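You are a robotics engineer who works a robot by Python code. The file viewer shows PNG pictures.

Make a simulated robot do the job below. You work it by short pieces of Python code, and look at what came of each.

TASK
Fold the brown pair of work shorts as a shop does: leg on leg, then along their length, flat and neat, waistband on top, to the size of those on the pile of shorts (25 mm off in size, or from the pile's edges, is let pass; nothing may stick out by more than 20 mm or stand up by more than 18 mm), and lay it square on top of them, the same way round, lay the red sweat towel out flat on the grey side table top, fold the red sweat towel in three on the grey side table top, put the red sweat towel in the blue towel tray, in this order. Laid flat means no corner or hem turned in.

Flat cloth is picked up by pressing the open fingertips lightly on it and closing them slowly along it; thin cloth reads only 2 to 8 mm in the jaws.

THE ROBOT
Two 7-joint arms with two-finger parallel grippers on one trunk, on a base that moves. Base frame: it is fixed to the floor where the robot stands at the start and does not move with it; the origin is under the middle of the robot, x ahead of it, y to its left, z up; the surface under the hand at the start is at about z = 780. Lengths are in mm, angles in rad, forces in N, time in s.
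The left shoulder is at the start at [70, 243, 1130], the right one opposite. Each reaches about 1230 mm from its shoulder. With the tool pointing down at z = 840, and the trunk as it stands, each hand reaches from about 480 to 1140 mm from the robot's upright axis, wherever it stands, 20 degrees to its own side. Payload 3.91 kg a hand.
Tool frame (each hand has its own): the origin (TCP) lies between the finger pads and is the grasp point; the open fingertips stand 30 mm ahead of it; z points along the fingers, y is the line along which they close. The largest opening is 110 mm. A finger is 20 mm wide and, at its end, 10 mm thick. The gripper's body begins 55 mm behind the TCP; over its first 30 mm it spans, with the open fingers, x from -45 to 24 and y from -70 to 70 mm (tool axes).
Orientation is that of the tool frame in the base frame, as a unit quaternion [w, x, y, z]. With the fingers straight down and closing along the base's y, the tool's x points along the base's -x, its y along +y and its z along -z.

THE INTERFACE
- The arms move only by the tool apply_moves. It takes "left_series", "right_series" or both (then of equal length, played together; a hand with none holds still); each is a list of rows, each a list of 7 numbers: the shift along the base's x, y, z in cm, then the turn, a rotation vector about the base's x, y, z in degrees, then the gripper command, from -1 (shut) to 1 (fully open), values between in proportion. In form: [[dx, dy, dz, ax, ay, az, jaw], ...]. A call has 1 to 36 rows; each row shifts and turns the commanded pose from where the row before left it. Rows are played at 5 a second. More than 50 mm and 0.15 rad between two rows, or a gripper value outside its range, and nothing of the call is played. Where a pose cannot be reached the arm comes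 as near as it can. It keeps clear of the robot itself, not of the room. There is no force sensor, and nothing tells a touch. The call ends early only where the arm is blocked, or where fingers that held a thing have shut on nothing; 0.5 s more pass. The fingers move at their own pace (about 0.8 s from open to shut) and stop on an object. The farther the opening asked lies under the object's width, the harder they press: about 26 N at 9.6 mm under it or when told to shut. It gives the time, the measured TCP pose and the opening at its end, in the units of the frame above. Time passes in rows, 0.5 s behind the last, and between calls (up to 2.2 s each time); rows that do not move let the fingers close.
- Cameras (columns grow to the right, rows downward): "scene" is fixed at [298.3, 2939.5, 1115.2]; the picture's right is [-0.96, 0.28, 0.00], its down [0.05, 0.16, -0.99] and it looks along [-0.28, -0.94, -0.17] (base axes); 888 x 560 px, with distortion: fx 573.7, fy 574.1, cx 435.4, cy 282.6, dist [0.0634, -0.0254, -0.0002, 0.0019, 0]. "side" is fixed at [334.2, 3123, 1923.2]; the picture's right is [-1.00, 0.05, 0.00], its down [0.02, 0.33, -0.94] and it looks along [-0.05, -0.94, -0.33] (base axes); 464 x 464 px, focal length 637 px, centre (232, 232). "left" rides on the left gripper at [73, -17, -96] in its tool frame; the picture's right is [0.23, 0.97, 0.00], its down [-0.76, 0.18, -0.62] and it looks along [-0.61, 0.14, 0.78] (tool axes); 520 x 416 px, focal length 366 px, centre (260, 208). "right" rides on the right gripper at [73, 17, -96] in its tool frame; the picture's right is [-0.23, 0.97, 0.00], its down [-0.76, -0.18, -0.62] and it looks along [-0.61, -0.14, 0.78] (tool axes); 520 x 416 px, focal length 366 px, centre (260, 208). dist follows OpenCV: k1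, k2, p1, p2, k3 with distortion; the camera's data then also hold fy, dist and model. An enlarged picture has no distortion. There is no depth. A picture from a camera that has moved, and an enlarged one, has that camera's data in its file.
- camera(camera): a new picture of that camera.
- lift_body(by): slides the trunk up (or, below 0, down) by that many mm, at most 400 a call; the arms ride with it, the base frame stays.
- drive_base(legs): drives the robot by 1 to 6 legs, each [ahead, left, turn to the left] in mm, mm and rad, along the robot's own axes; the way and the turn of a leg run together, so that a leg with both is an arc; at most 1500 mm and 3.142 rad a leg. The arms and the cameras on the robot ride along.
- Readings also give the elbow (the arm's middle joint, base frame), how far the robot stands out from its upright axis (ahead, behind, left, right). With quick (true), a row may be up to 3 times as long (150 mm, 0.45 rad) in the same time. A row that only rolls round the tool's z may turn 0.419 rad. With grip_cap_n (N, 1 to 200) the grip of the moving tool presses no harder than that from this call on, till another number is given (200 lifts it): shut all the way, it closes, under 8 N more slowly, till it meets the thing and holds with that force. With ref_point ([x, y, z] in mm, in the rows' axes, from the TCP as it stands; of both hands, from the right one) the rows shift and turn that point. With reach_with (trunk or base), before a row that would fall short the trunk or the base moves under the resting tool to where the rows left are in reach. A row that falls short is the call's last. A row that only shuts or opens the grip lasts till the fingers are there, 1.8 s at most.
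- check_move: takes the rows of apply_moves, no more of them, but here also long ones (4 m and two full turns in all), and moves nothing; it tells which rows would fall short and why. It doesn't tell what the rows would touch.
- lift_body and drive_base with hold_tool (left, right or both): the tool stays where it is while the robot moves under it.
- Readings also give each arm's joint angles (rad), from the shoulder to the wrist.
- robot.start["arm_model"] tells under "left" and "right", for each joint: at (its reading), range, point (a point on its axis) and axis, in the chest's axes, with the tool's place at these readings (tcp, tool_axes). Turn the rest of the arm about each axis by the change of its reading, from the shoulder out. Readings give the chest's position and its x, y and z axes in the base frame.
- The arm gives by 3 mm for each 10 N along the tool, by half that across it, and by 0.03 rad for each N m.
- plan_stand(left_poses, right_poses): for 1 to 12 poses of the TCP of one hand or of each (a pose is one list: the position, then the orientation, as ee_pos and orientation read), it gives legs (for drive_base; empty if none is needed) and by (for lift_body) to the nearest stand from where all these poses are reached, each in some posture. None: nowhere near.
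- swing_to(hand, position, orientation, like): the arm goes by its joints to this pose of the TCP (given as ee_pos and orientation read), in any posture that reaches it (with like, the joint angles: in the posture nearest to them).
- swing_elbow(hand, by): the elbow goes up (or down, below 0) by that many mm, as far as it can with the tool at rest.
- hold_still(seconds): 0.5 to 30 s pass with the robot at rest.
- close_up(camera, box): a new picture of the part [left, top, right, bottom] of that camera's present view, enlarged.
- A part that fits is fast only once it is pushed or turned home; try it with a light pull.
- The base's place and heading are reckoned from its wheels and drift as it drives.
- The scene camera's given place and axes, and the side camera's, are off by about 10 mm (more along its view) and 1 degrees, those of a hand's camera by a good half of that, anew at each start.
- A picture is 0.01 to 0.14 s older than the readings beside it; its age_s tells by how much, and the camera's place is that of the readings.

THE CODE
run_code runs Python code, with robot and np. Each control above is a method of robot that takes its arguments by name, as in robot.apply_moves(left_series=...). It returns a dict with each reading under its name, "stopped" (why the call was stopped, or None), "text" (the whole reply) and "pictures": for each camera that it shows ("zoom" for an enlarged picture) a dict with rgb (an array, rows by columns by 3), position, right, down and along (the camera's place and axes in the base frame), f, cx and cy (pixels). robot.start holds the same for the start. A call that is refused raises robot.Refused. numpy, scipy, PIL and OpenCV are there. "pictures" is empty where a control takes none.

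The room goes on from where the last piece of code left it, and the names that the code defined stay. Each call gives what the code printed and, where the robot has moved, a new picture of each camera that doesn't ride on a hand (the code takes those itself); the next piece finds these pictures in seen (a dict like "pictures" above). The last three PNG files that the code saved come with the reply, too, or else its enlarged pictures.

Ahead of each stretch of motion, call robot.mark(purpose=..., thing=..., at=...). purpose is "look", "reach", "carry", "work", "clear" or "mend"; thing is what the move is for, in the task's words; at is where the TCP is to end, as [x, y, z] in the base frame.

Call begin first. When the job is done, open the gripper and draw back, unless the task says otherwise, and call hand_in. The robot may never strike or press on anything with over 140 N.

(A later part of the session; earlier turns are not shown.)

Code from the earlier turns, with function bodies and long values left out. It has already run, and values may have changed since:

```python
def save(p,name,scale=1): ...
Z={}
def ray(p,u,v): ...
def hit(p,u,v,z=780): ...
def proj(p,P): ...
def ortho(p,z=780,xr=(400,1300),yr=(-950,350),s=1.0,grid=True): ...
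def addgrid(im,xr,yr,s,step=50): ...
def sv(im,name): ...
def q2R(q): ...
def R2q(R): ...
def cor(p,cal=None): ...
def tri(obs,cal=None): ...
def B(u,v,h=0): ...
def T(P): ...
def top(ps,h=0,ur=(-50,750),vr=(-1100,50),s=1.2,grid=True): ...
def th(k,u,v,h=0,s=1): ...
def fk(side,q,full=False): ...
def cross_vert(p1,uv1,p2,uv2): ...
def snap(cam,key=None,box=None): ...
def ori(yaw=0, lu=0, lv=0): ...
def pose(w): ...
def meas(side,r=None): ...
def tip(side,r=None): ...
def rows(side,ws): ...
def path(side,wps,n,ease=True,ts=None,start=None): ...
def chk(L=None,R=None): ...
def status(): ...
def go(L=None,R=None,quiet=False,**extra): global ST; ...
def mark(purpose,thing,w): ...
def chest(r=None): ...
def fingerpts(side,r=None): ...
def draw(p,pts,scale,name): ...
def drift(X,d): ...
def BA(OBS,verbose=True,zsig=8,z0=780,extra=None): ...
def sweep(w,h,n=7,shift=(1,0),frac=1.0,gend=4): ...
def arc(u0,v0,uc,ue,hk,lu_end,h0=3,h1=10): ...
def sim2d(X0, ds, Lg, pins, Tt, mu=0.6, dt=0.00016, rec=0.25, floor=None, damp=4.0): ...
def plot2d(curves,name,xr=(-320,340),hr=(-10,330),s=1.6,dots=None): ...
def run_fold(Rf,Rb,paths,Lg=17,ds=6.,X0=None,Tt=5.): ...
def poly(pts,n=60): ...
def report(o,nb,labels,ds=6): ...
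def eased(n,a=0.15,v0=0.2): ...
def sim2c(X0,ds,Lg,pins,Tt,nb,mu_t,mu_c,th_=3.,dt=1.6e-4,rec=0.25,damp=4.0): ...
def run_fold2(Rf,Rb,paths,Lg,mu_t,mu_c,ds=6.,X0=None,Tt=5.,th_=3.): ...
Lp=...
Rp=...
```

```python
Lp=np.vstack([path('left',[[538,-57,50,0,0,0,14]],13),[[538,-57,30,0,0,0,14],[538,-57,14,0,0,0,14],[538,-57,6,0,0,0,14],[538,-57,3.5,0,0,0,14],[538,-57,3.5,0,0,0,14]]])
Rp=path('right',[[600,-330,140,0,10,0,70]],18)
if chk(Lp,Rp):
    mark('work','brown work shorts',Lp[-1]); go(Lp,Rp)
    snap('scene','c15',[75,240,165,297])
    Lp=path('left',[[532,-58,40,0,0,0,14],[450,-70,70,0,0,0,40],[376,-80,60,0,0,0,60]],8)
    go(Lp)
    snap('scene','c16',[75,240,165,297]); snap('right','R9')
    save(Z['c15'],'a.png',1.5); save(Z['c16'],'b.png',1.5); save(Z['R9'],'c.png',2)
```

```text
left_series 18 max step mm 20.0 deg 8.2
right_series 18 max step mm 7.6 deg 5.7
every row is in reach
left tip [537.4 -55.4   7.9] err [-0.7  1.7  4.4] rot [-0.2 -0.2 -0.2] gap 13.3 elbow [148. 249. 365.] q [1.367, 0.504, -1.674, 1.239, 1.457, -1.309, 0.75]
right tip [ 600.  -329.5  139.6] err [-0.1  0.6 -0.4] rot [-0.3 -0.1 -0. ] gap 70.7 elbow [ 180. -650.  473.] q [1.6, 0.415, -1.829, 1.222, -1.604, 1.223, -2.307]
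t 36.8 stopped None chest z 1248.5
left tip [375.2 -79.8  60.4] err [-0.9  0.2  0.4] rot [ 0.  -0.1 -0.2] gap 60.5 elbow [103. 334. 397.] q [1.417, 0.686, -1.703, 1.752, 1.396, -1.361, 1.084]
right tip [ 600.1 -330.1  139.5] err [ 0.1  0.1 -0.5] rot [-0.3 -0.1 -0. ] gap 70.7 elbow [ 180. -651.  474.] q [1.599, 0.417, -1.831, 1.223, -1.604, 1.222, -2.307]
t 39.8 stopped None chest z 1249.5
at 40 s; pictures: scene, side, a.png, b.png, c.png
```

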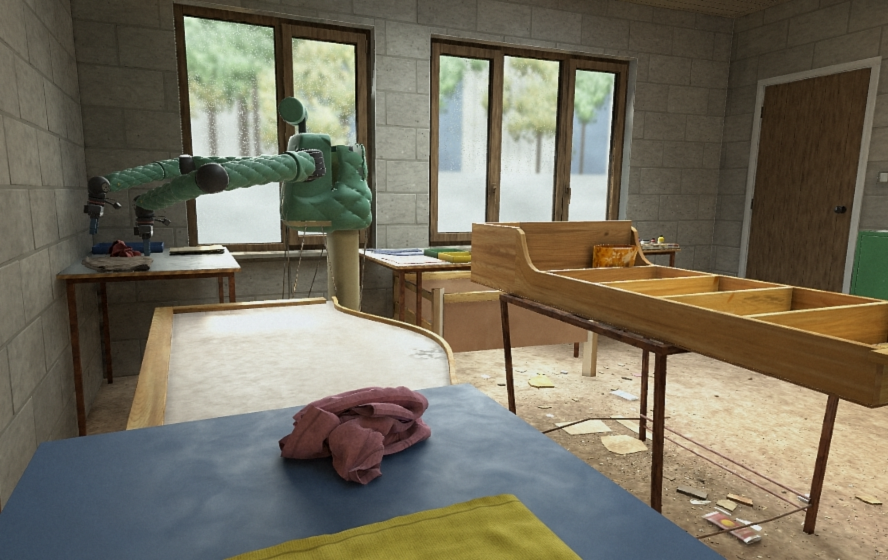

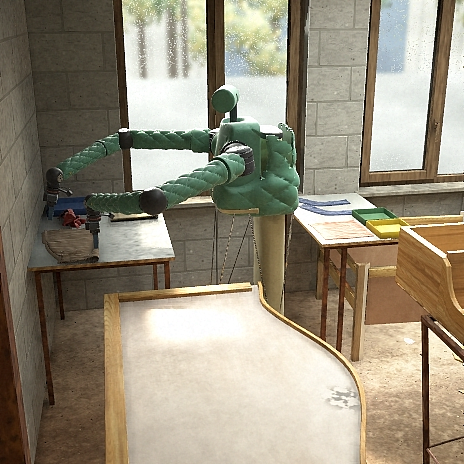

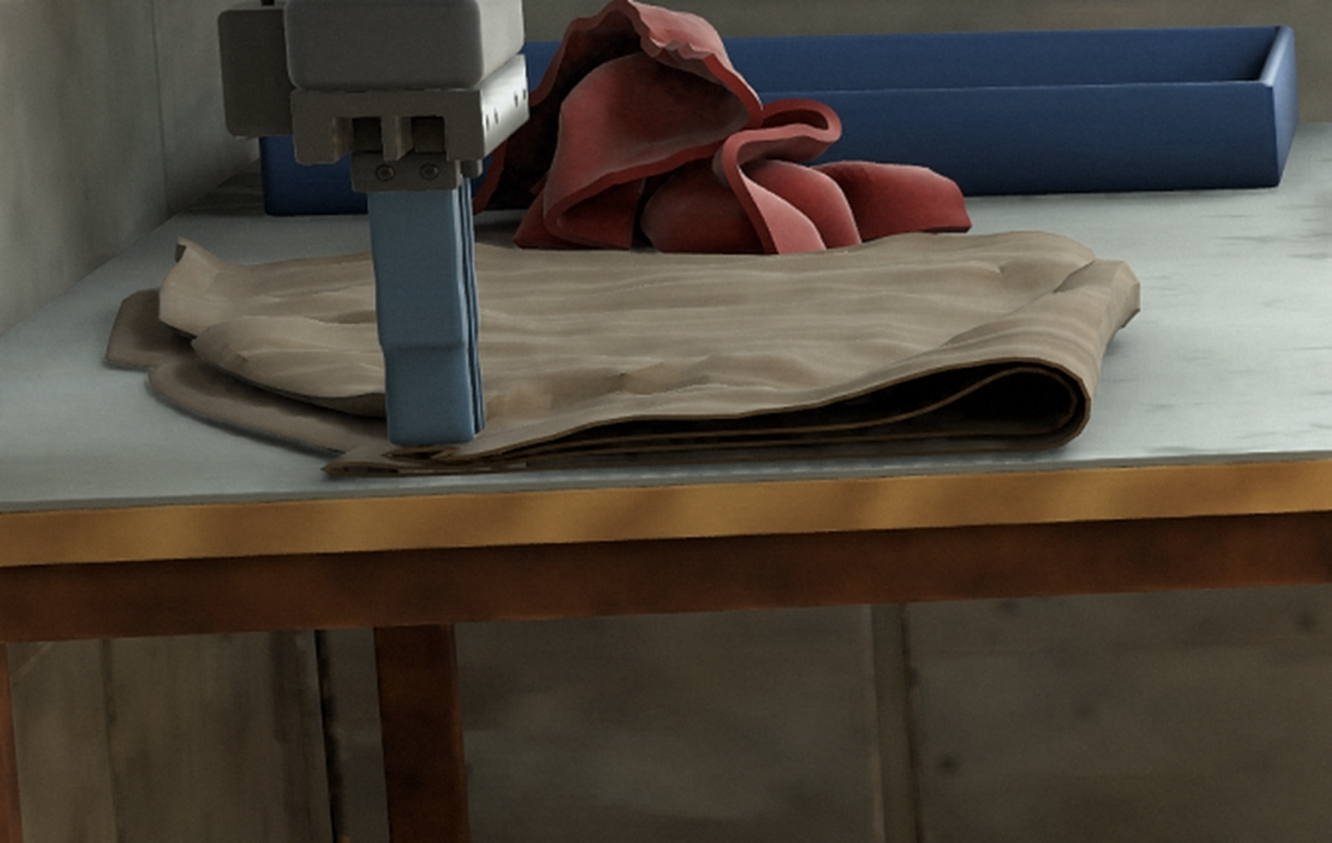

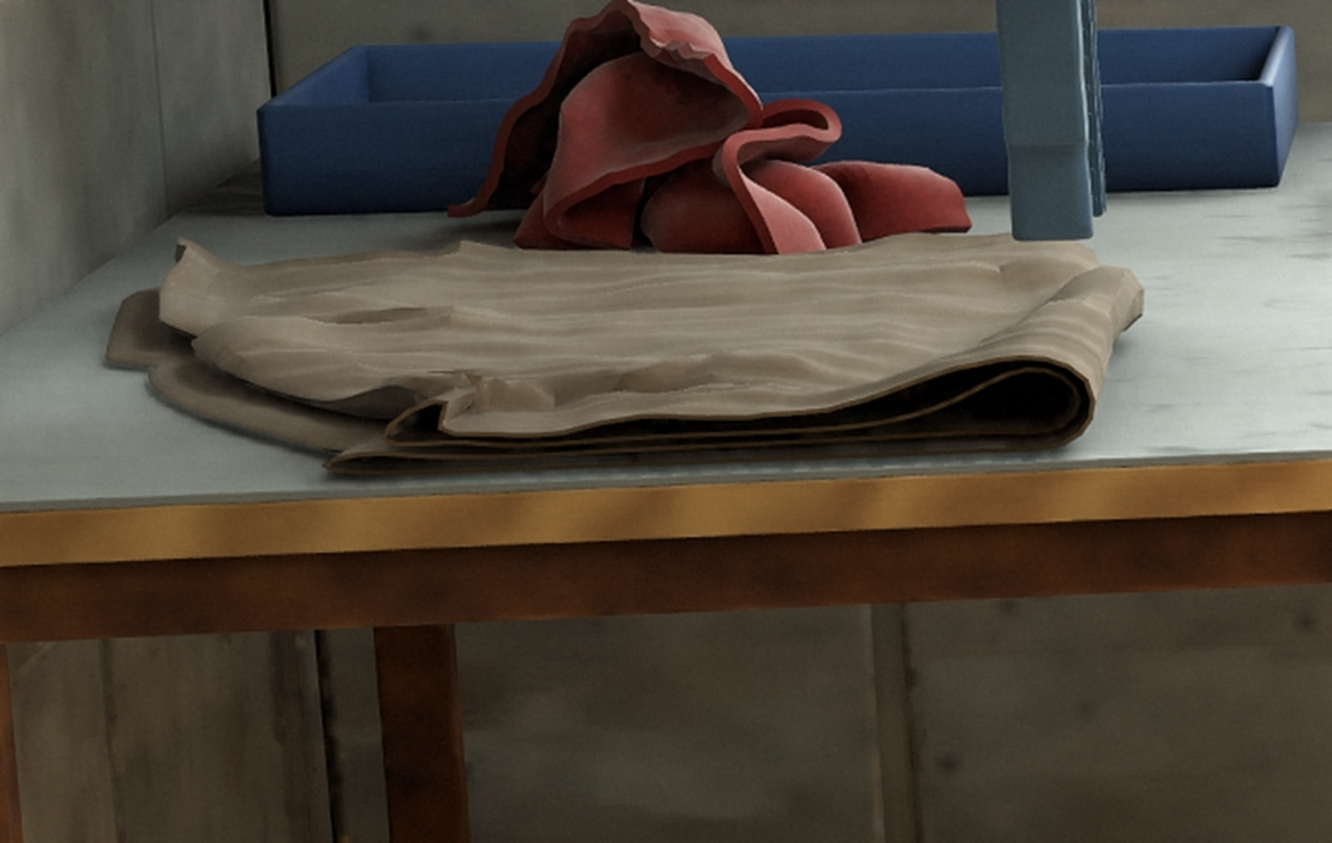

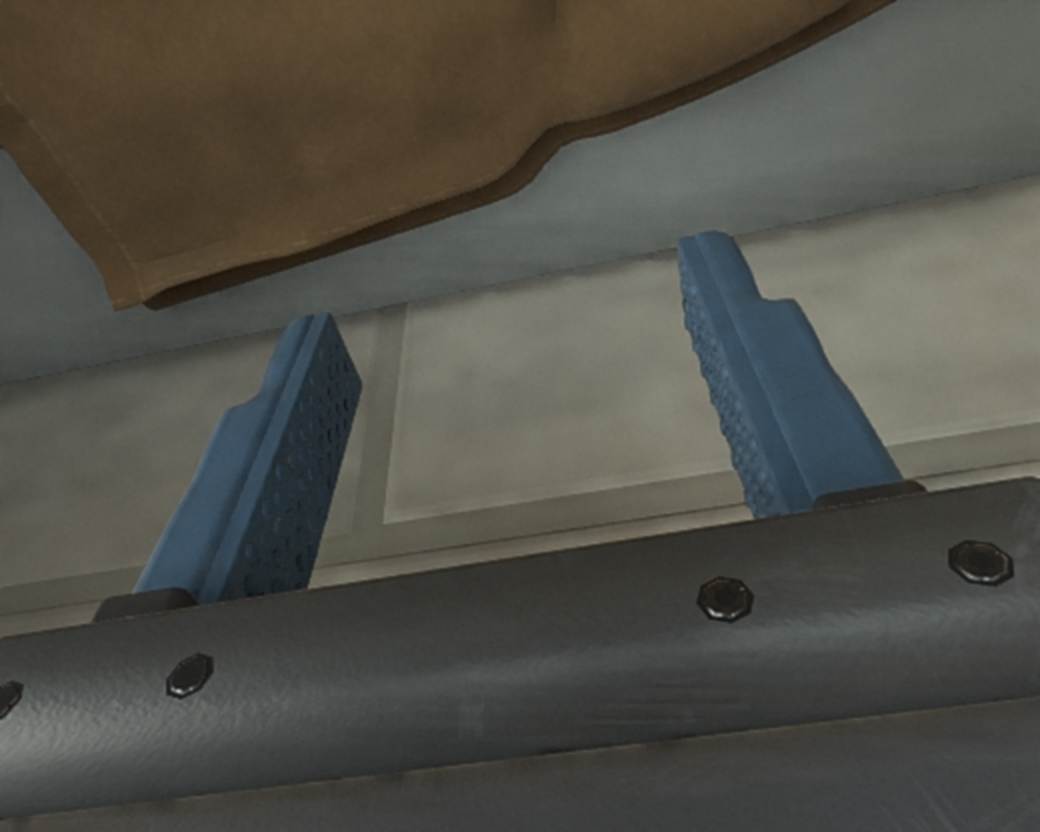

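```python
Lp=np.array([[369,-78,42,0,0,0,50],[366,-76,24,0,0,0,44],[365,-76,11,0,0,0,44],[364,-76,3,0,0,0,44],[364,-76,1,0,0,0,44],[364,-76,1,0,0,0,44]],float)
mark('work','brown work shorts',Lp[-1]); go(Lp)
snap('scene','c17',[75,240,165,297])
Lp=path('left',[[364,-80,30,0,0,0,44],[364,-150,48,0,0,0,44]],5); go(Lp)
snap('scene','c18',[75,240,165,297]); snap('side','s10',[35,200,113,278])
save(Z['c17'],'a.png',1.5); save(Z['c18'],'b.png',1.5); save(Z['s10'],'c.png',2)
```

```text
left tip [364.4 -76.6   5.4] err [ 0.2 -0.5  4.4] rot [-0.2 -0.4 -0.2] gap 42.8 elbow [ 98. 332. 371.] q [1.363, 0.684, -1.735, 1.737, 1.342, -1.3, 1.089]
right tip [ 600.  -330.3  139.5] err [-0.1 -0.2 -0.5] rot [-0.3 -0.1 -0. ] gap 70.7 elbow [ 180. -651.  473.] q [1.599, 0.417, -1.829, 1.22, -1.604, 1.223, -2.309]
t 41.2 stopped None chest z 1248.4
left tip [ 363.4 -149.5   48.8] err [-0.6  0.7  0.8] rot [-0.2 -0.  -0.2] gap 43.5 elbow [131. 288. 383.] q [1.4, 0.585, -1.703, 1.738, 1.379, -1.367, 1.176]
right tip [ 599.9 -330.3  140. ] err [-0.2 -0.1 -0. ] rot [-0.3 -0.1 -0. ] gap 70.7 elbow [ 179. -652.  474.] q [1.6, 0.419, -1.831, 1.223, -1.604, 1.222, -2.307]
t 42.8 stopped None chest z 1248.6
at 43 s; pictures: scene, side, a.png, b.png, c.png
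```

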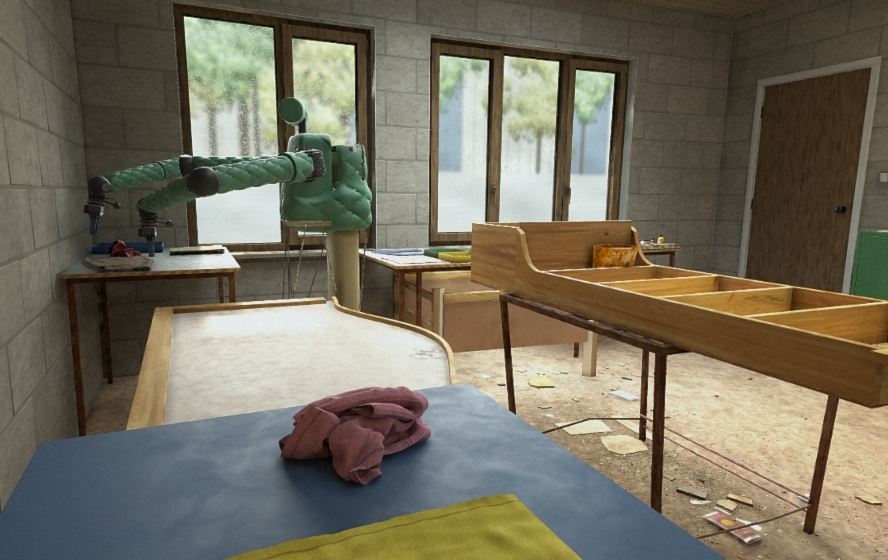

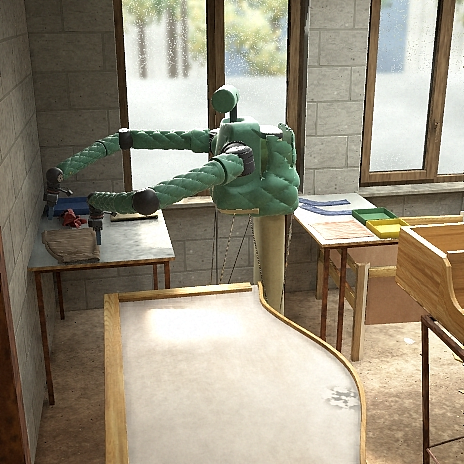

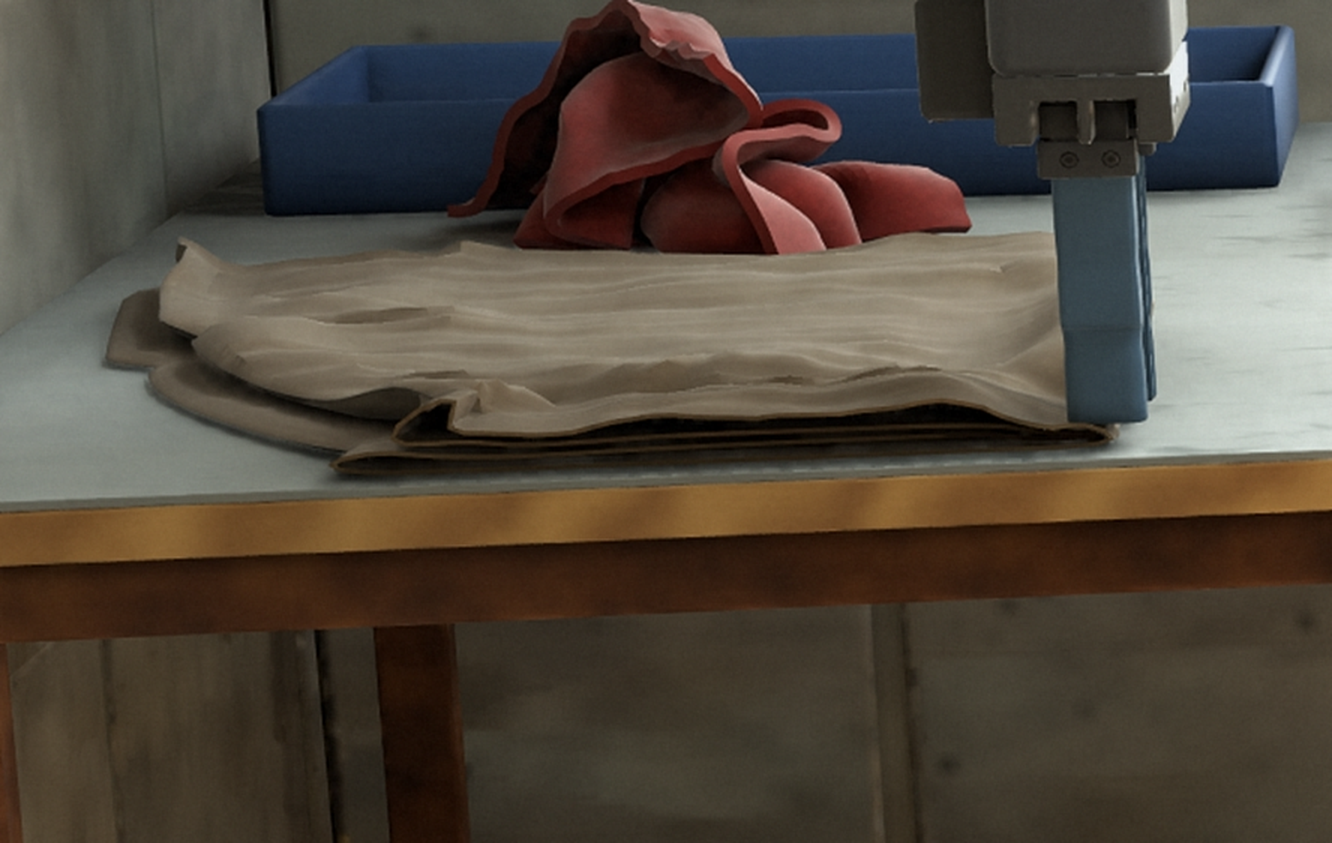

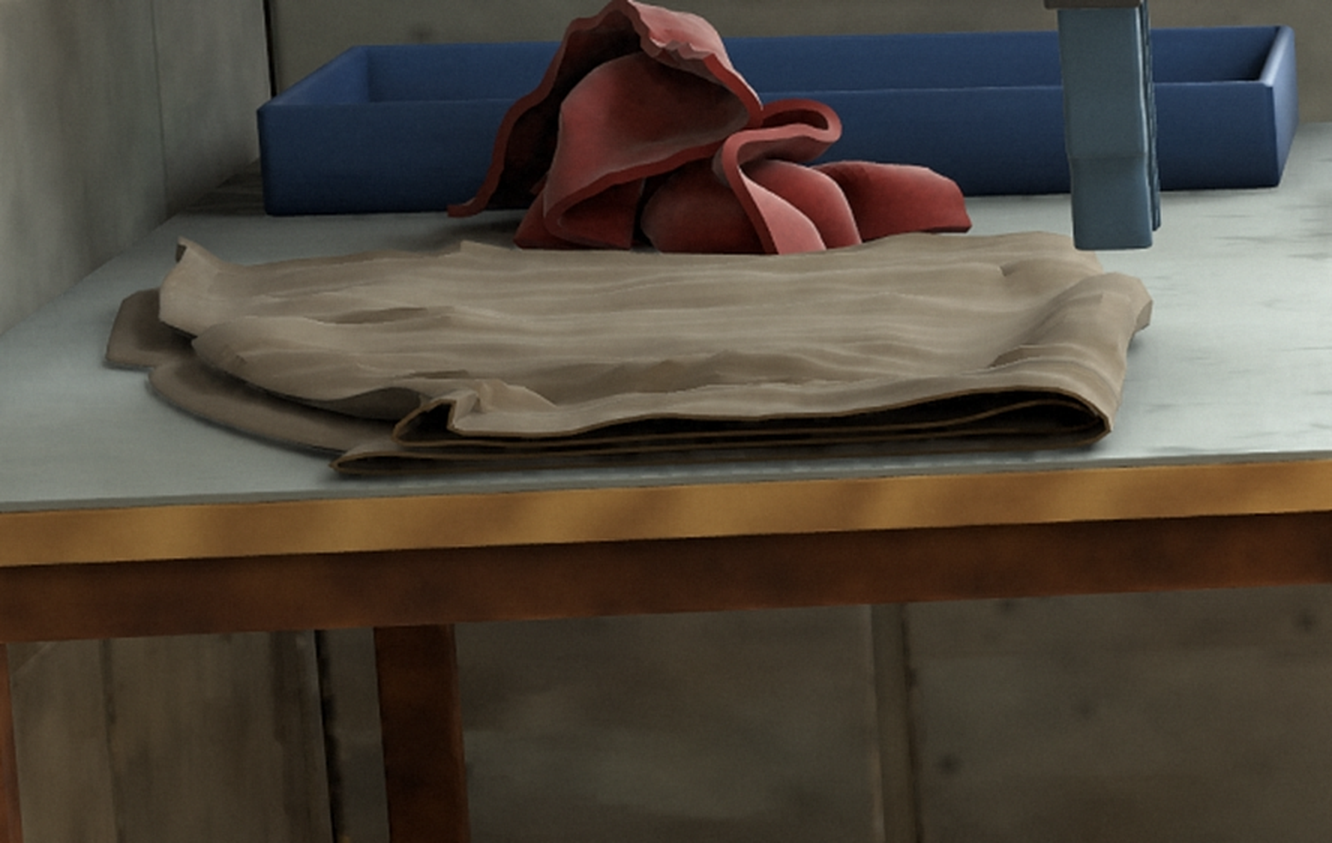

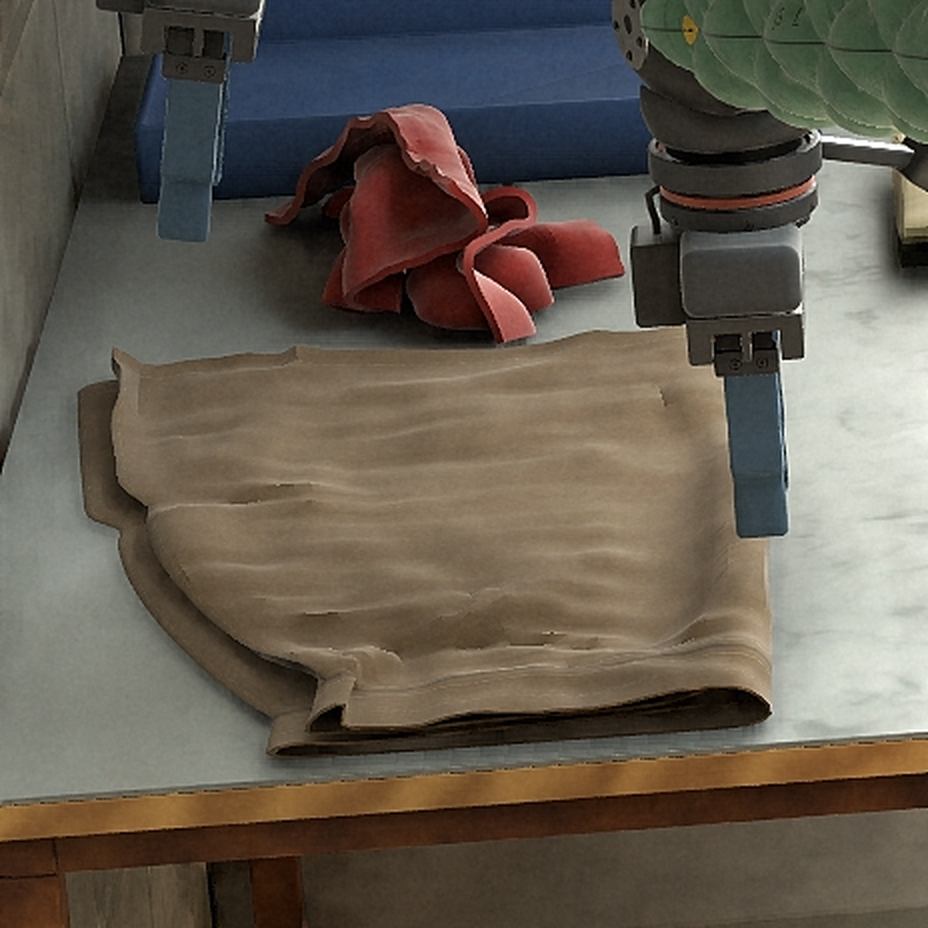

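```python
def pat(u,v,hs,g=44,yaw=0): return [[u,v,h,yaw,0,0,g] for h in hs]
Lp=np.array([[364,-172,36,0,0,0,44]]+pat(364,-178,[18,6,1,1,1,22])+[[364,-205,40,0,0,0,44],[364,-250,42,0,0,0,44],[364,-274,34,0,0,0,44]]+pat(363,-278,[17,6,1,1,1,22])+[[368,-284,55,0,0,0,54],[376,-290,90,0,0,0,64],[382,-294,115,0,0,0,70],[384,-295,125,0,0,0,70]],float)
if chk(Lp):
    mark('work','brown work shorts',Lp[13]); go(Lp)
    snap('scene','c19',[75,240,165,297]); snap('side','s11',[35,200,113,278]); snap('left','L10'); snap('right','R10')
    save(Z['c19'],'a.png',1.5); save(Z['s11'],'b.png',2); sv(np.vstack([top([Z['L10']],h=10,ur=(330,720),vr=(-620,20),s=1.8),top([Z['R10']],h=10,ur=(520,720),vr=(-620,20),s=1.8)]),'c.png')
```

```text
left_series 20 max step mm 45.0 deg 0.0
every row is in reach
left tip [ 382.9 -294.2  125.4] err [-1.3  0.9  0.4] rot [-0.1 -0.4 -0.2] gap 69.4 elbow [186. 170. 408.] q [1.461, 0.349, -1.637, 1.613, 1.447, -1.464, 1.265]
right tip [ 600.1 -331.5  139.4] err [ 0.1 -1.4 -0.6] rot [-0.2 -0.1 -0. ] gap 70.7 elbow [ 179. -652.  474.] q [1.6, 0.419, -1.831, 1.225, -1.604, 1.223, -2.306]
t 48.0 stopped None chest z 1248.5
at 48 s; pictures: scene, side, a.png, b.png, c.png
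```

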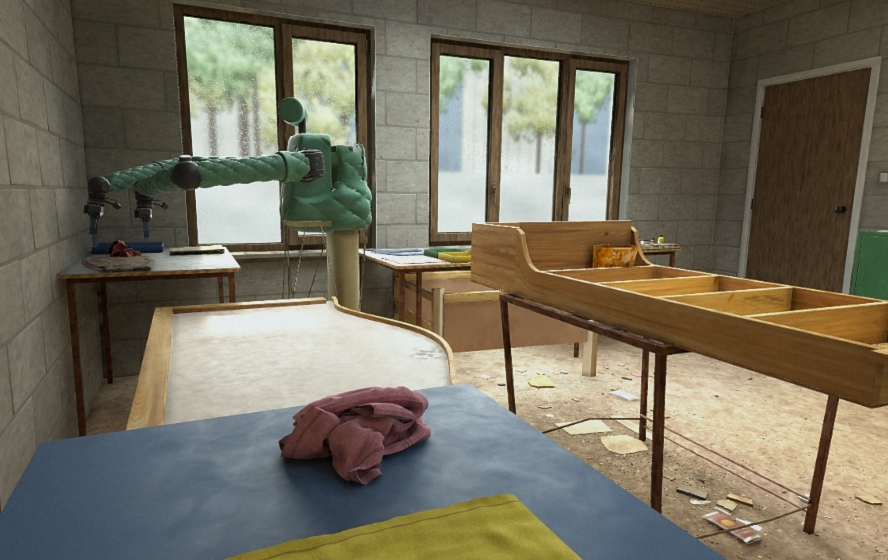

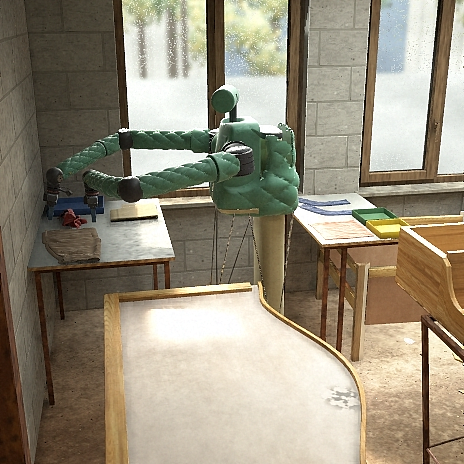

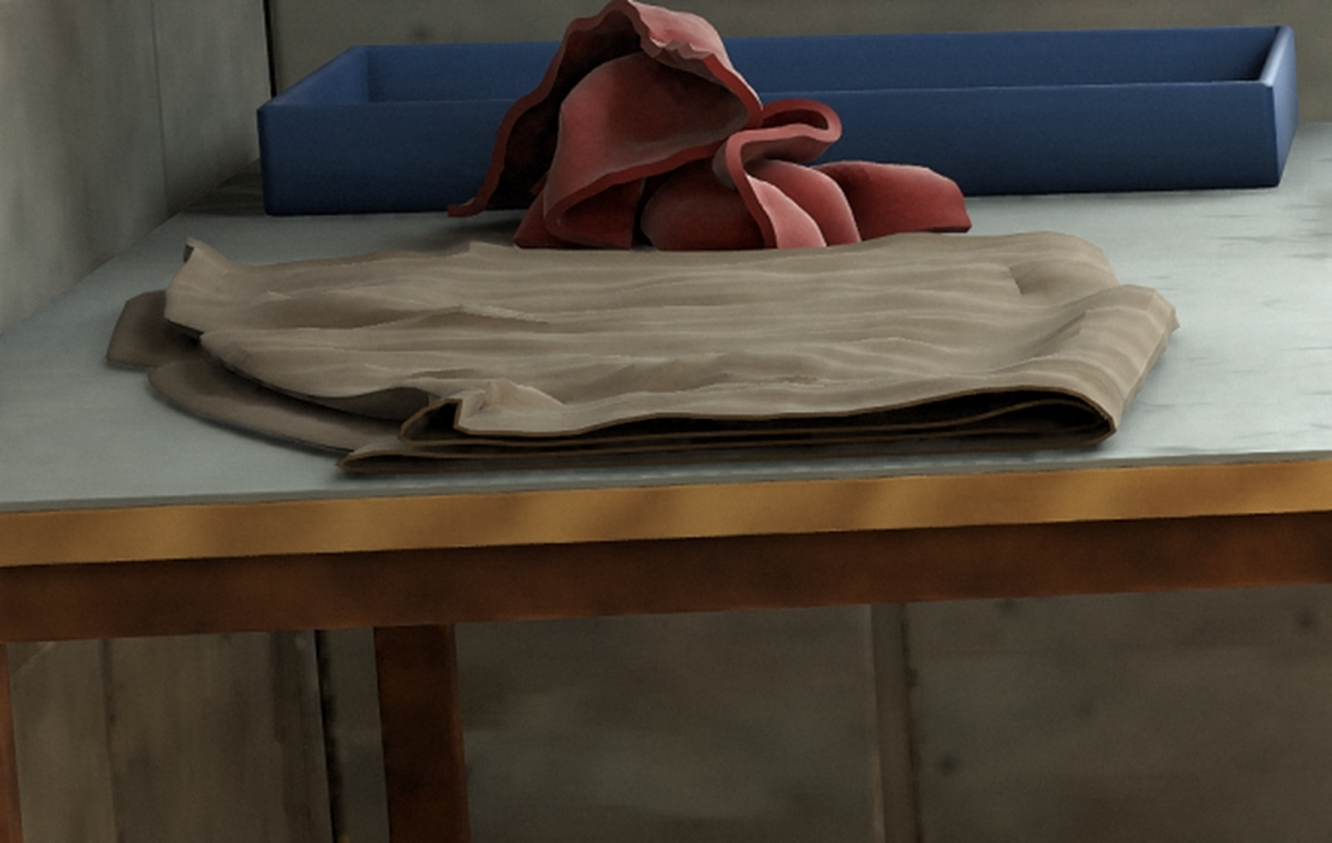

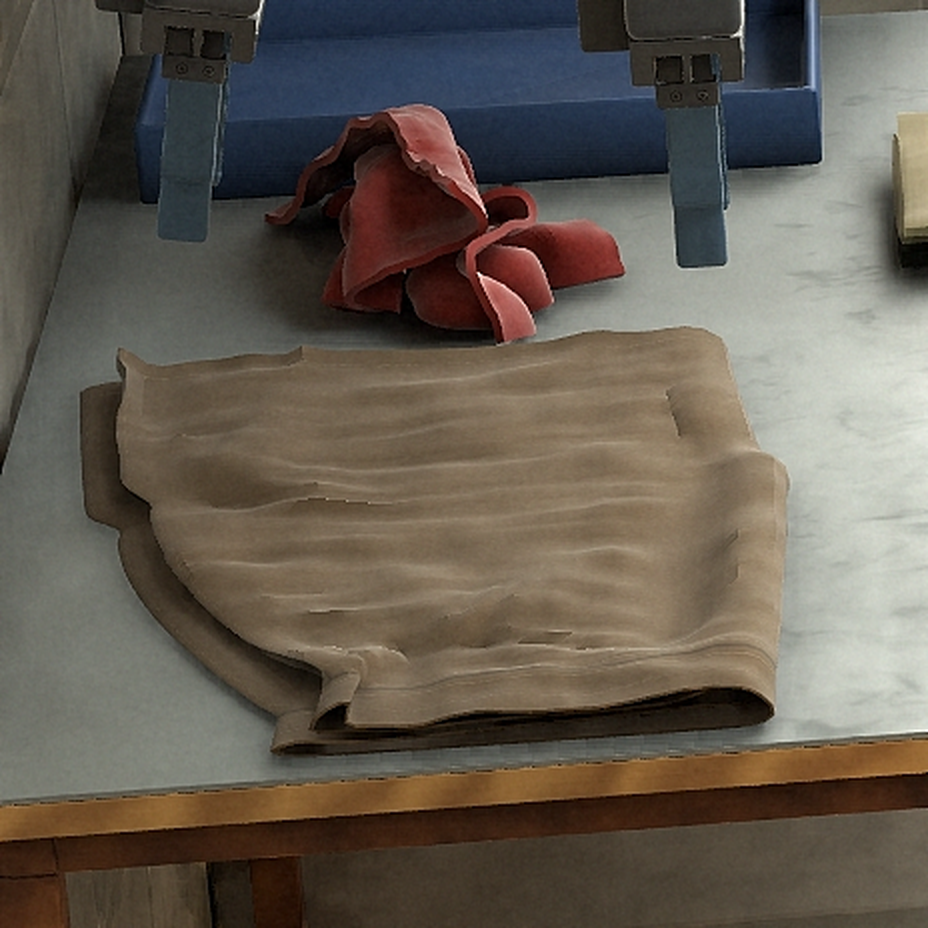

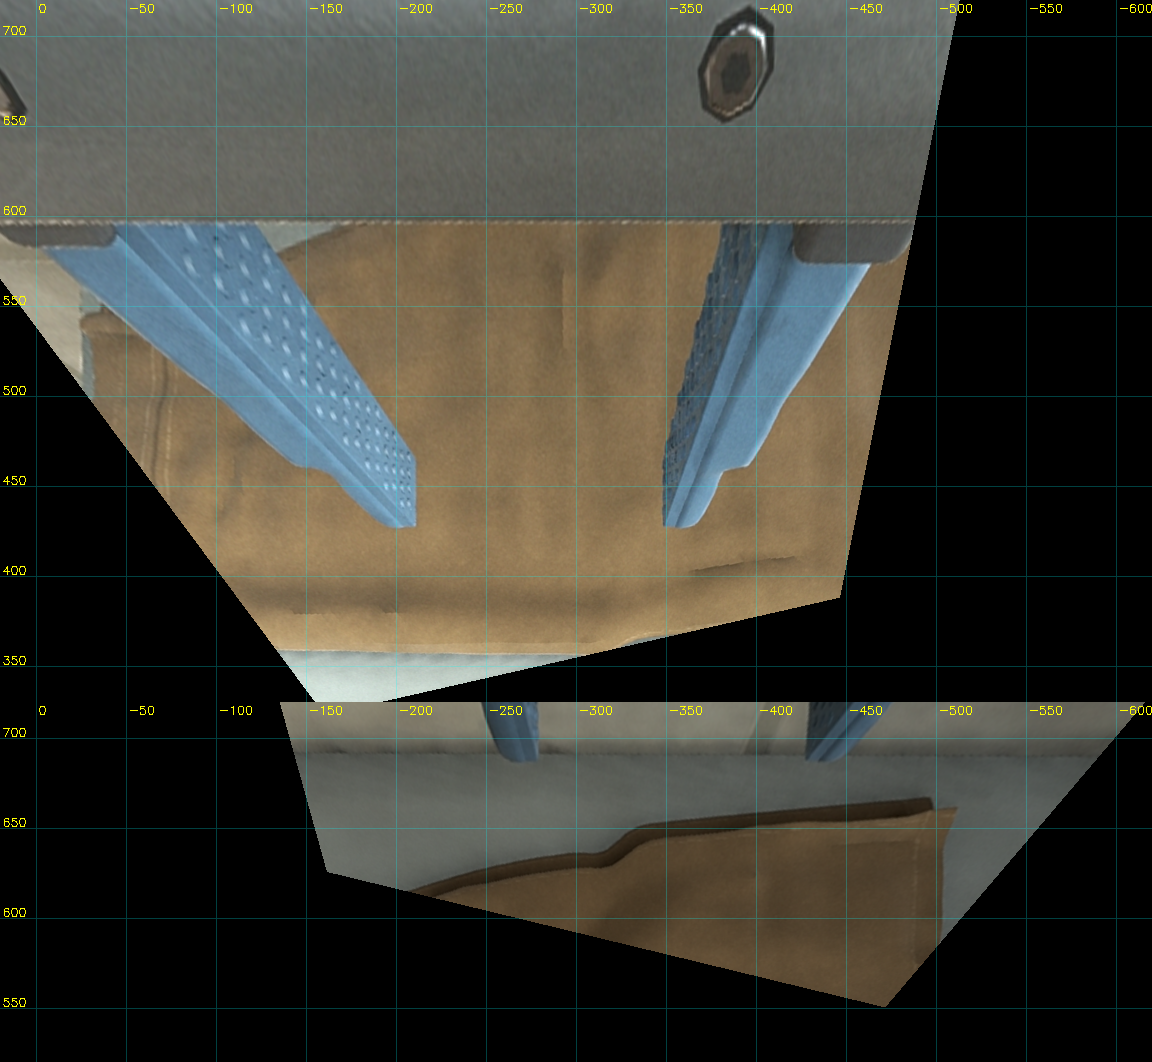

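```python
print('pile near-left top',T(tri([(Z['R2'],567/2,465/2),(Z['s2'],747/2,240/2),(Z['c3'],926/1.5,354/1.5)])).round(1))
print('hem ext',th('R1',268,97,14,2),th('R1',250,67,8,2),th('R1',235,0,14,2),'left side',th('R1',915,0,25,2),th('R2',1000,392,27,2),th('R2',1000,368,3,2),th('R2',575,440,8,2))
sv(top([Z['R1'],Z['R0']],h=22,ur=(0,400),vr=(-1000,-550),s=2.5),'a.png')
snap('scene','c20',[160,235,235,282]); save(Z['c20'],'b.png',1.5)
for V_ in(-600,-870):
    for U_ in (30,60,150,300): print(U_,V_,[(proj(cor(Z['c20']),B(U_,V_,h))[0]*1.5).round().tolist() for h in(0,20,40)])
def pair(cu,cv,h,yaw,lu,half=109,g=0):
    d=np.array([np.cos(np.radians(yaw)),np.sin(np.radians(yaw))])*half
    return [cu-d[0],cv-d[1],h,yaw,lu,0,g],[cu+d[0],cv+d[1],h,yaw,lu,0,g]
for lu in(45,60,70):
    seq=[pair(494,-303,3,0,0),pair(494,-303,150,0,0),pair(470,-303,340,0,0),pair(330,-430,350,-45,0),pair(300,-733,320,-90,0),pair(280,-733,270,-90,0),pair(170,-733,150,-90,lu/2),pair(60,-733,50,-90,lu),pair(10,-733,70,-90,lu)]
    print(lu); chk([s[0] for s in seq],[s[1] for s in seq])
```

```text
pile near-left top [  34.7 -601.2   30.1]
hem ext [ 220.9 -909.3   14. ] [ 207.  -914.1    8. ] [ 177.9 -905.7   14. ] left side [ 245.4 -602.3   25. ] [ 204.5 -594.    27. ] [ 215.5 -602.1    3. ] [  35.8 -606.7    8. ]
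30 -600 [[1150.0, 348.0], [1147.0, 283.0], [1144.0, 217.0]]
60 -600 [[1045.0, 351.0], [1042.0, 286.0], [1038.0, 220.0]]
150 -600 [[725.0, 362.0], [722.0, 295.0], [718.0, 229.0]]
300 -600 [[176.0, 380.0], [172.0, 312.0], [168.0, 244.0]]
30 -870 [[1096.0, 264.0], [1093.0, 203.0], [1090.0, 142.0]]
60 -870 [[998.0, 267.0], [995.0, 206.0], [992.0, 145.0]]
150 -870 [[701.0, 275.0], [698.0, 214.0], [695.0, 152.0]]
300 -870 [[193.0, 290.0], [189.0, 228.0], [185.0, 165.0]]
45
left_series 9 max step mm 276.8 deg 45.0
right_series 9 max step mm 352.9 deg 45.0
left hand would fall short: row 9 (row 9: the arm would meet the robot's body; short by 9.0 mm and 0.0 rad; the last pose is in reach with the trunk moved by 50.0 mm; with reach_with the robot looks for a place from which the rows are in reach)
60
left_series 9 max step mm 276.8 deg 45.0
right_series 9 max step mm 352.9 deg 45.0
left hand would fall short: row 8, 9 (row 8: the arm would meet the robot's body; short by 41.0 mm and 0.122 rad; the last pose is in reach with the trunk moved by -650.0 mm; with reach_with the robot looks for a place from which the rows are in reach)
70
left_series 9 max step mm 276.8 deg 45.0
right_series 9 max step mm 352.9 deg 45.0
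left hand would fall short: row 8, 9 (row 8: the arm would meet the robot's body; short by 65.0 mm and 0.244 rad; no clear posture reaches the last pose from here; it does with the base -100.0 mm ahead and 0.0 to the left; it does with the tool turned by [-0.035, -0.192, -0.175] rad about the base axes; with reach_with the robot looks for a place from which the rows are in reach)
at 48 s; pictures: scene, side, a.png, b.png
```

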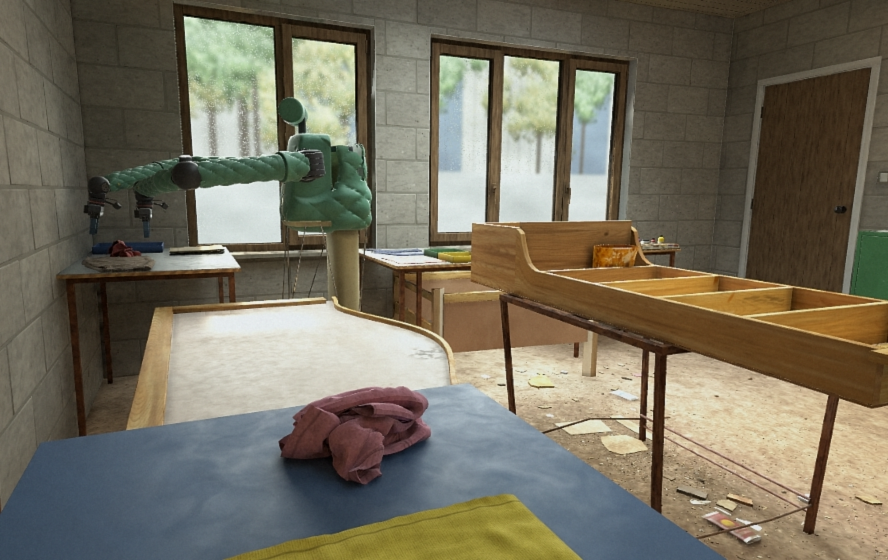

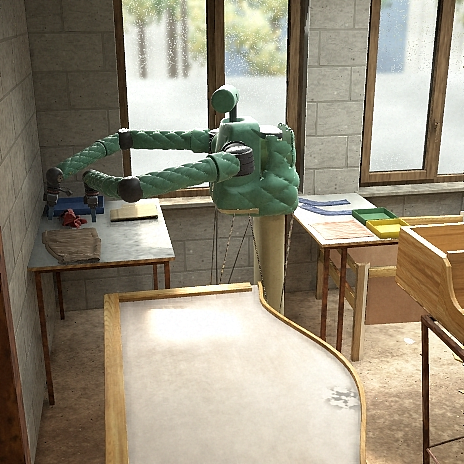

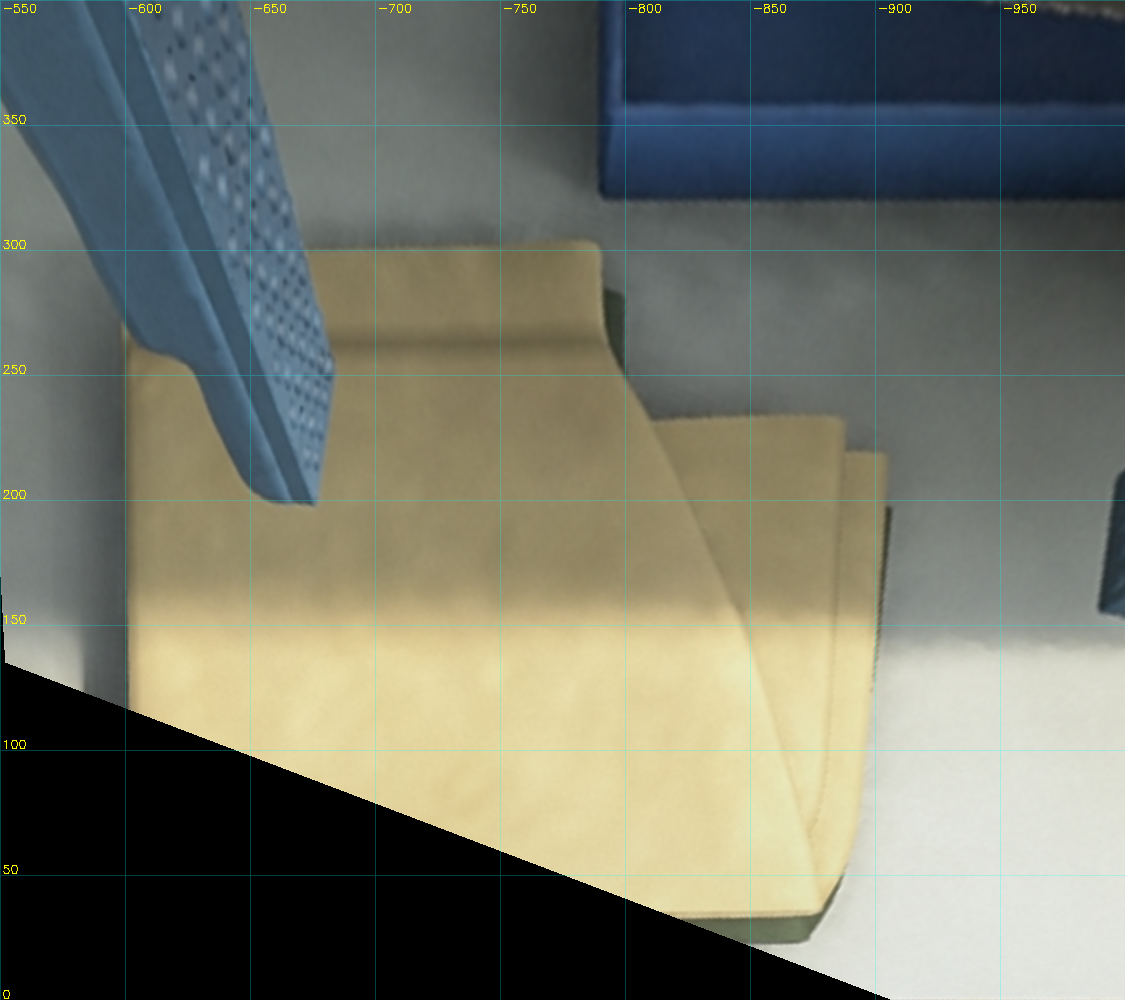

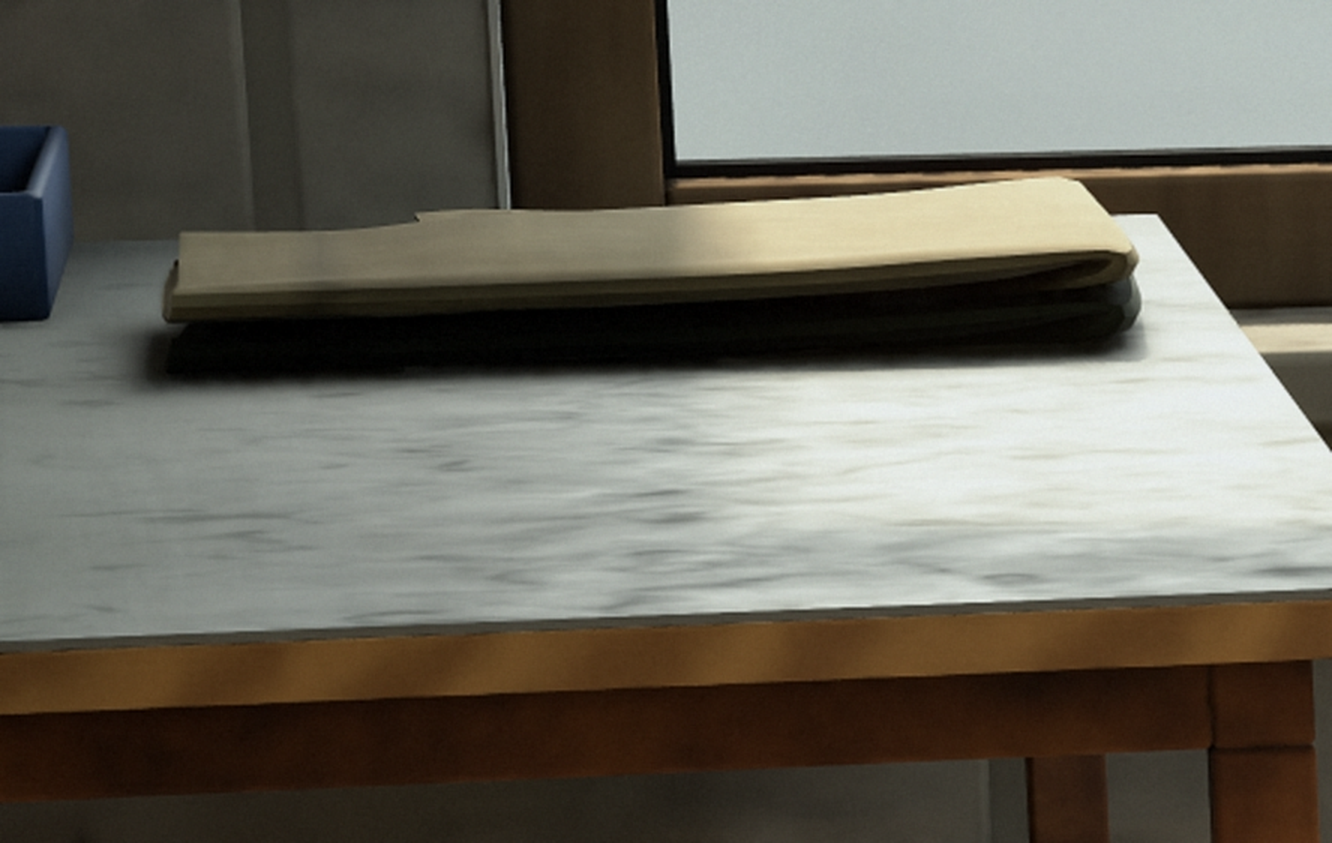

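```python
def floorf(x): return np.interp(x,[20,34,60,296,312],[0,28,30,25,0])
def run_hang(Ls,paths,Lg=24,ds=6.,Tt=5.,off=0,mu=0.7,floor=floorf):
    n=int(round(Ls/ds)); K=len(paths); X0=np.zeros((K,n+2,2))
    for k,p in enumerate(paths): X0[k,:,0]=p[0,0]+off; X0[k,:,1]=p[0,1]+(np.arange(n+2)-n)*ds
    tt=np.linspace(0,Tt-0.7,len(paths[0]))
    def pins(t):
        q=np.array([[np.interp(t,tt,paths[k][:,j]) for j in range(3)] for k in range(K)]); a=np.radians(q[:,2])
        b=q[:,:2]+off*np.stack([np.cos(a),np.sin(a)],1)
        return np.array([-2,-1]),np.stack([b,b+ds*np.stack([-np.sin(a),np.cos(a)],1)],1)
    return sim2d(X0,ds,np.ones(K)*Lg,pins,Tt,mu=mu,floor=floor)
cands=[[[330,300,0],[322,262,0],[280,225,8],[120,75,38],[90,55,45],[62,49,45]],
       [[335,300,0],[325,250,0],[280,212,8],[130,72,38],[100,54,45],[62,49,45]],
       [[320,300,0],[305,268,0],[250,222,8],[100,75,38],[80,57,45],[62,49,45]]]
ps=[poly(c) for c in cands]
ow=run_hang(240,ps,off=4); oh=run_hang(168,ps,off=-10)
for k in range(3): print(k,'waist edge',ow[-1,k,0].round(1),'hem edge',oh[-1,k,0].round(1))
plot2d([[c for pr_ in zip(ow[::2,k],oh[::2,k]) for c in pr_] for k in range(3)],'a.png',xr=(0,400),hr=(-10,310),s=1.1)
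```

```text
0 waist edge [299.9  24.8] hem edge [220.4  26.6]
1 waist edge [299.5  24.8] hem edge [220.1  26.6]
2 waist edge [299.3  24.8] hem edge [220.1  26.6]
at 48 s; pictures: a.png
```

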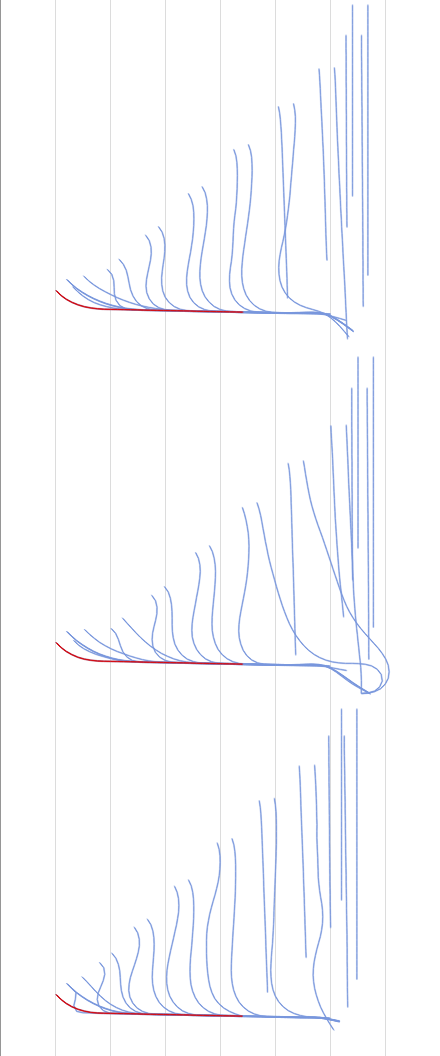

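```python
gl=[385,-303,3,0,0,0,66]; gr=[603,-303,1.5,0,0,0,66]
Lp=path('left',[[385,-303,35,0,0,0,66],gl],8,ts=[0,1,1.6]); Rp=path('right',[[603,-303,35,0,0,0,66],gr],8,ts=[0,1,1.6])
if chk(Lp,Rp):
    mark('reach','brown work shorts',gr); go(Lp,Rp)
    snap('left','L11'); snap('right','R11'); snap('scene','c21',[75,240,165,297])
    save(Z['L11'],'a.png',1.5); save(Z['R11'],'b.png',1.5); save(Z['c21'],'c.png',1.5)
```

```text
left_series 8 max step mm 23.7 deg 0.0
right_series 8 max step mm 28.9 deg 3.1
every row is in reach
left tip [ 384.  -302.     4.9] err [-1.2  1.1  1.9] rot [ 0.  -0.3 -0.2] gap 66.3 elbow [180. 147. 346.] q [1.346, 0.304, -1.707, 1.511, 1.349, -1.353, 1.239]
right tip [ 603.4 -304.1    3.8] err [ 0.5 -1.   2.3] rot [-0.1  0.1 -0. ] gap 65.6 elbow [ 195. -570.  385.] q [1.428, 0.26, -1.819, 0.916, -1.515, 1.255, -2.471]
t 50.2 stopped None chest z 1249.3
at 50 s; pictures: scene, side, a.png, b.png, c.png
```

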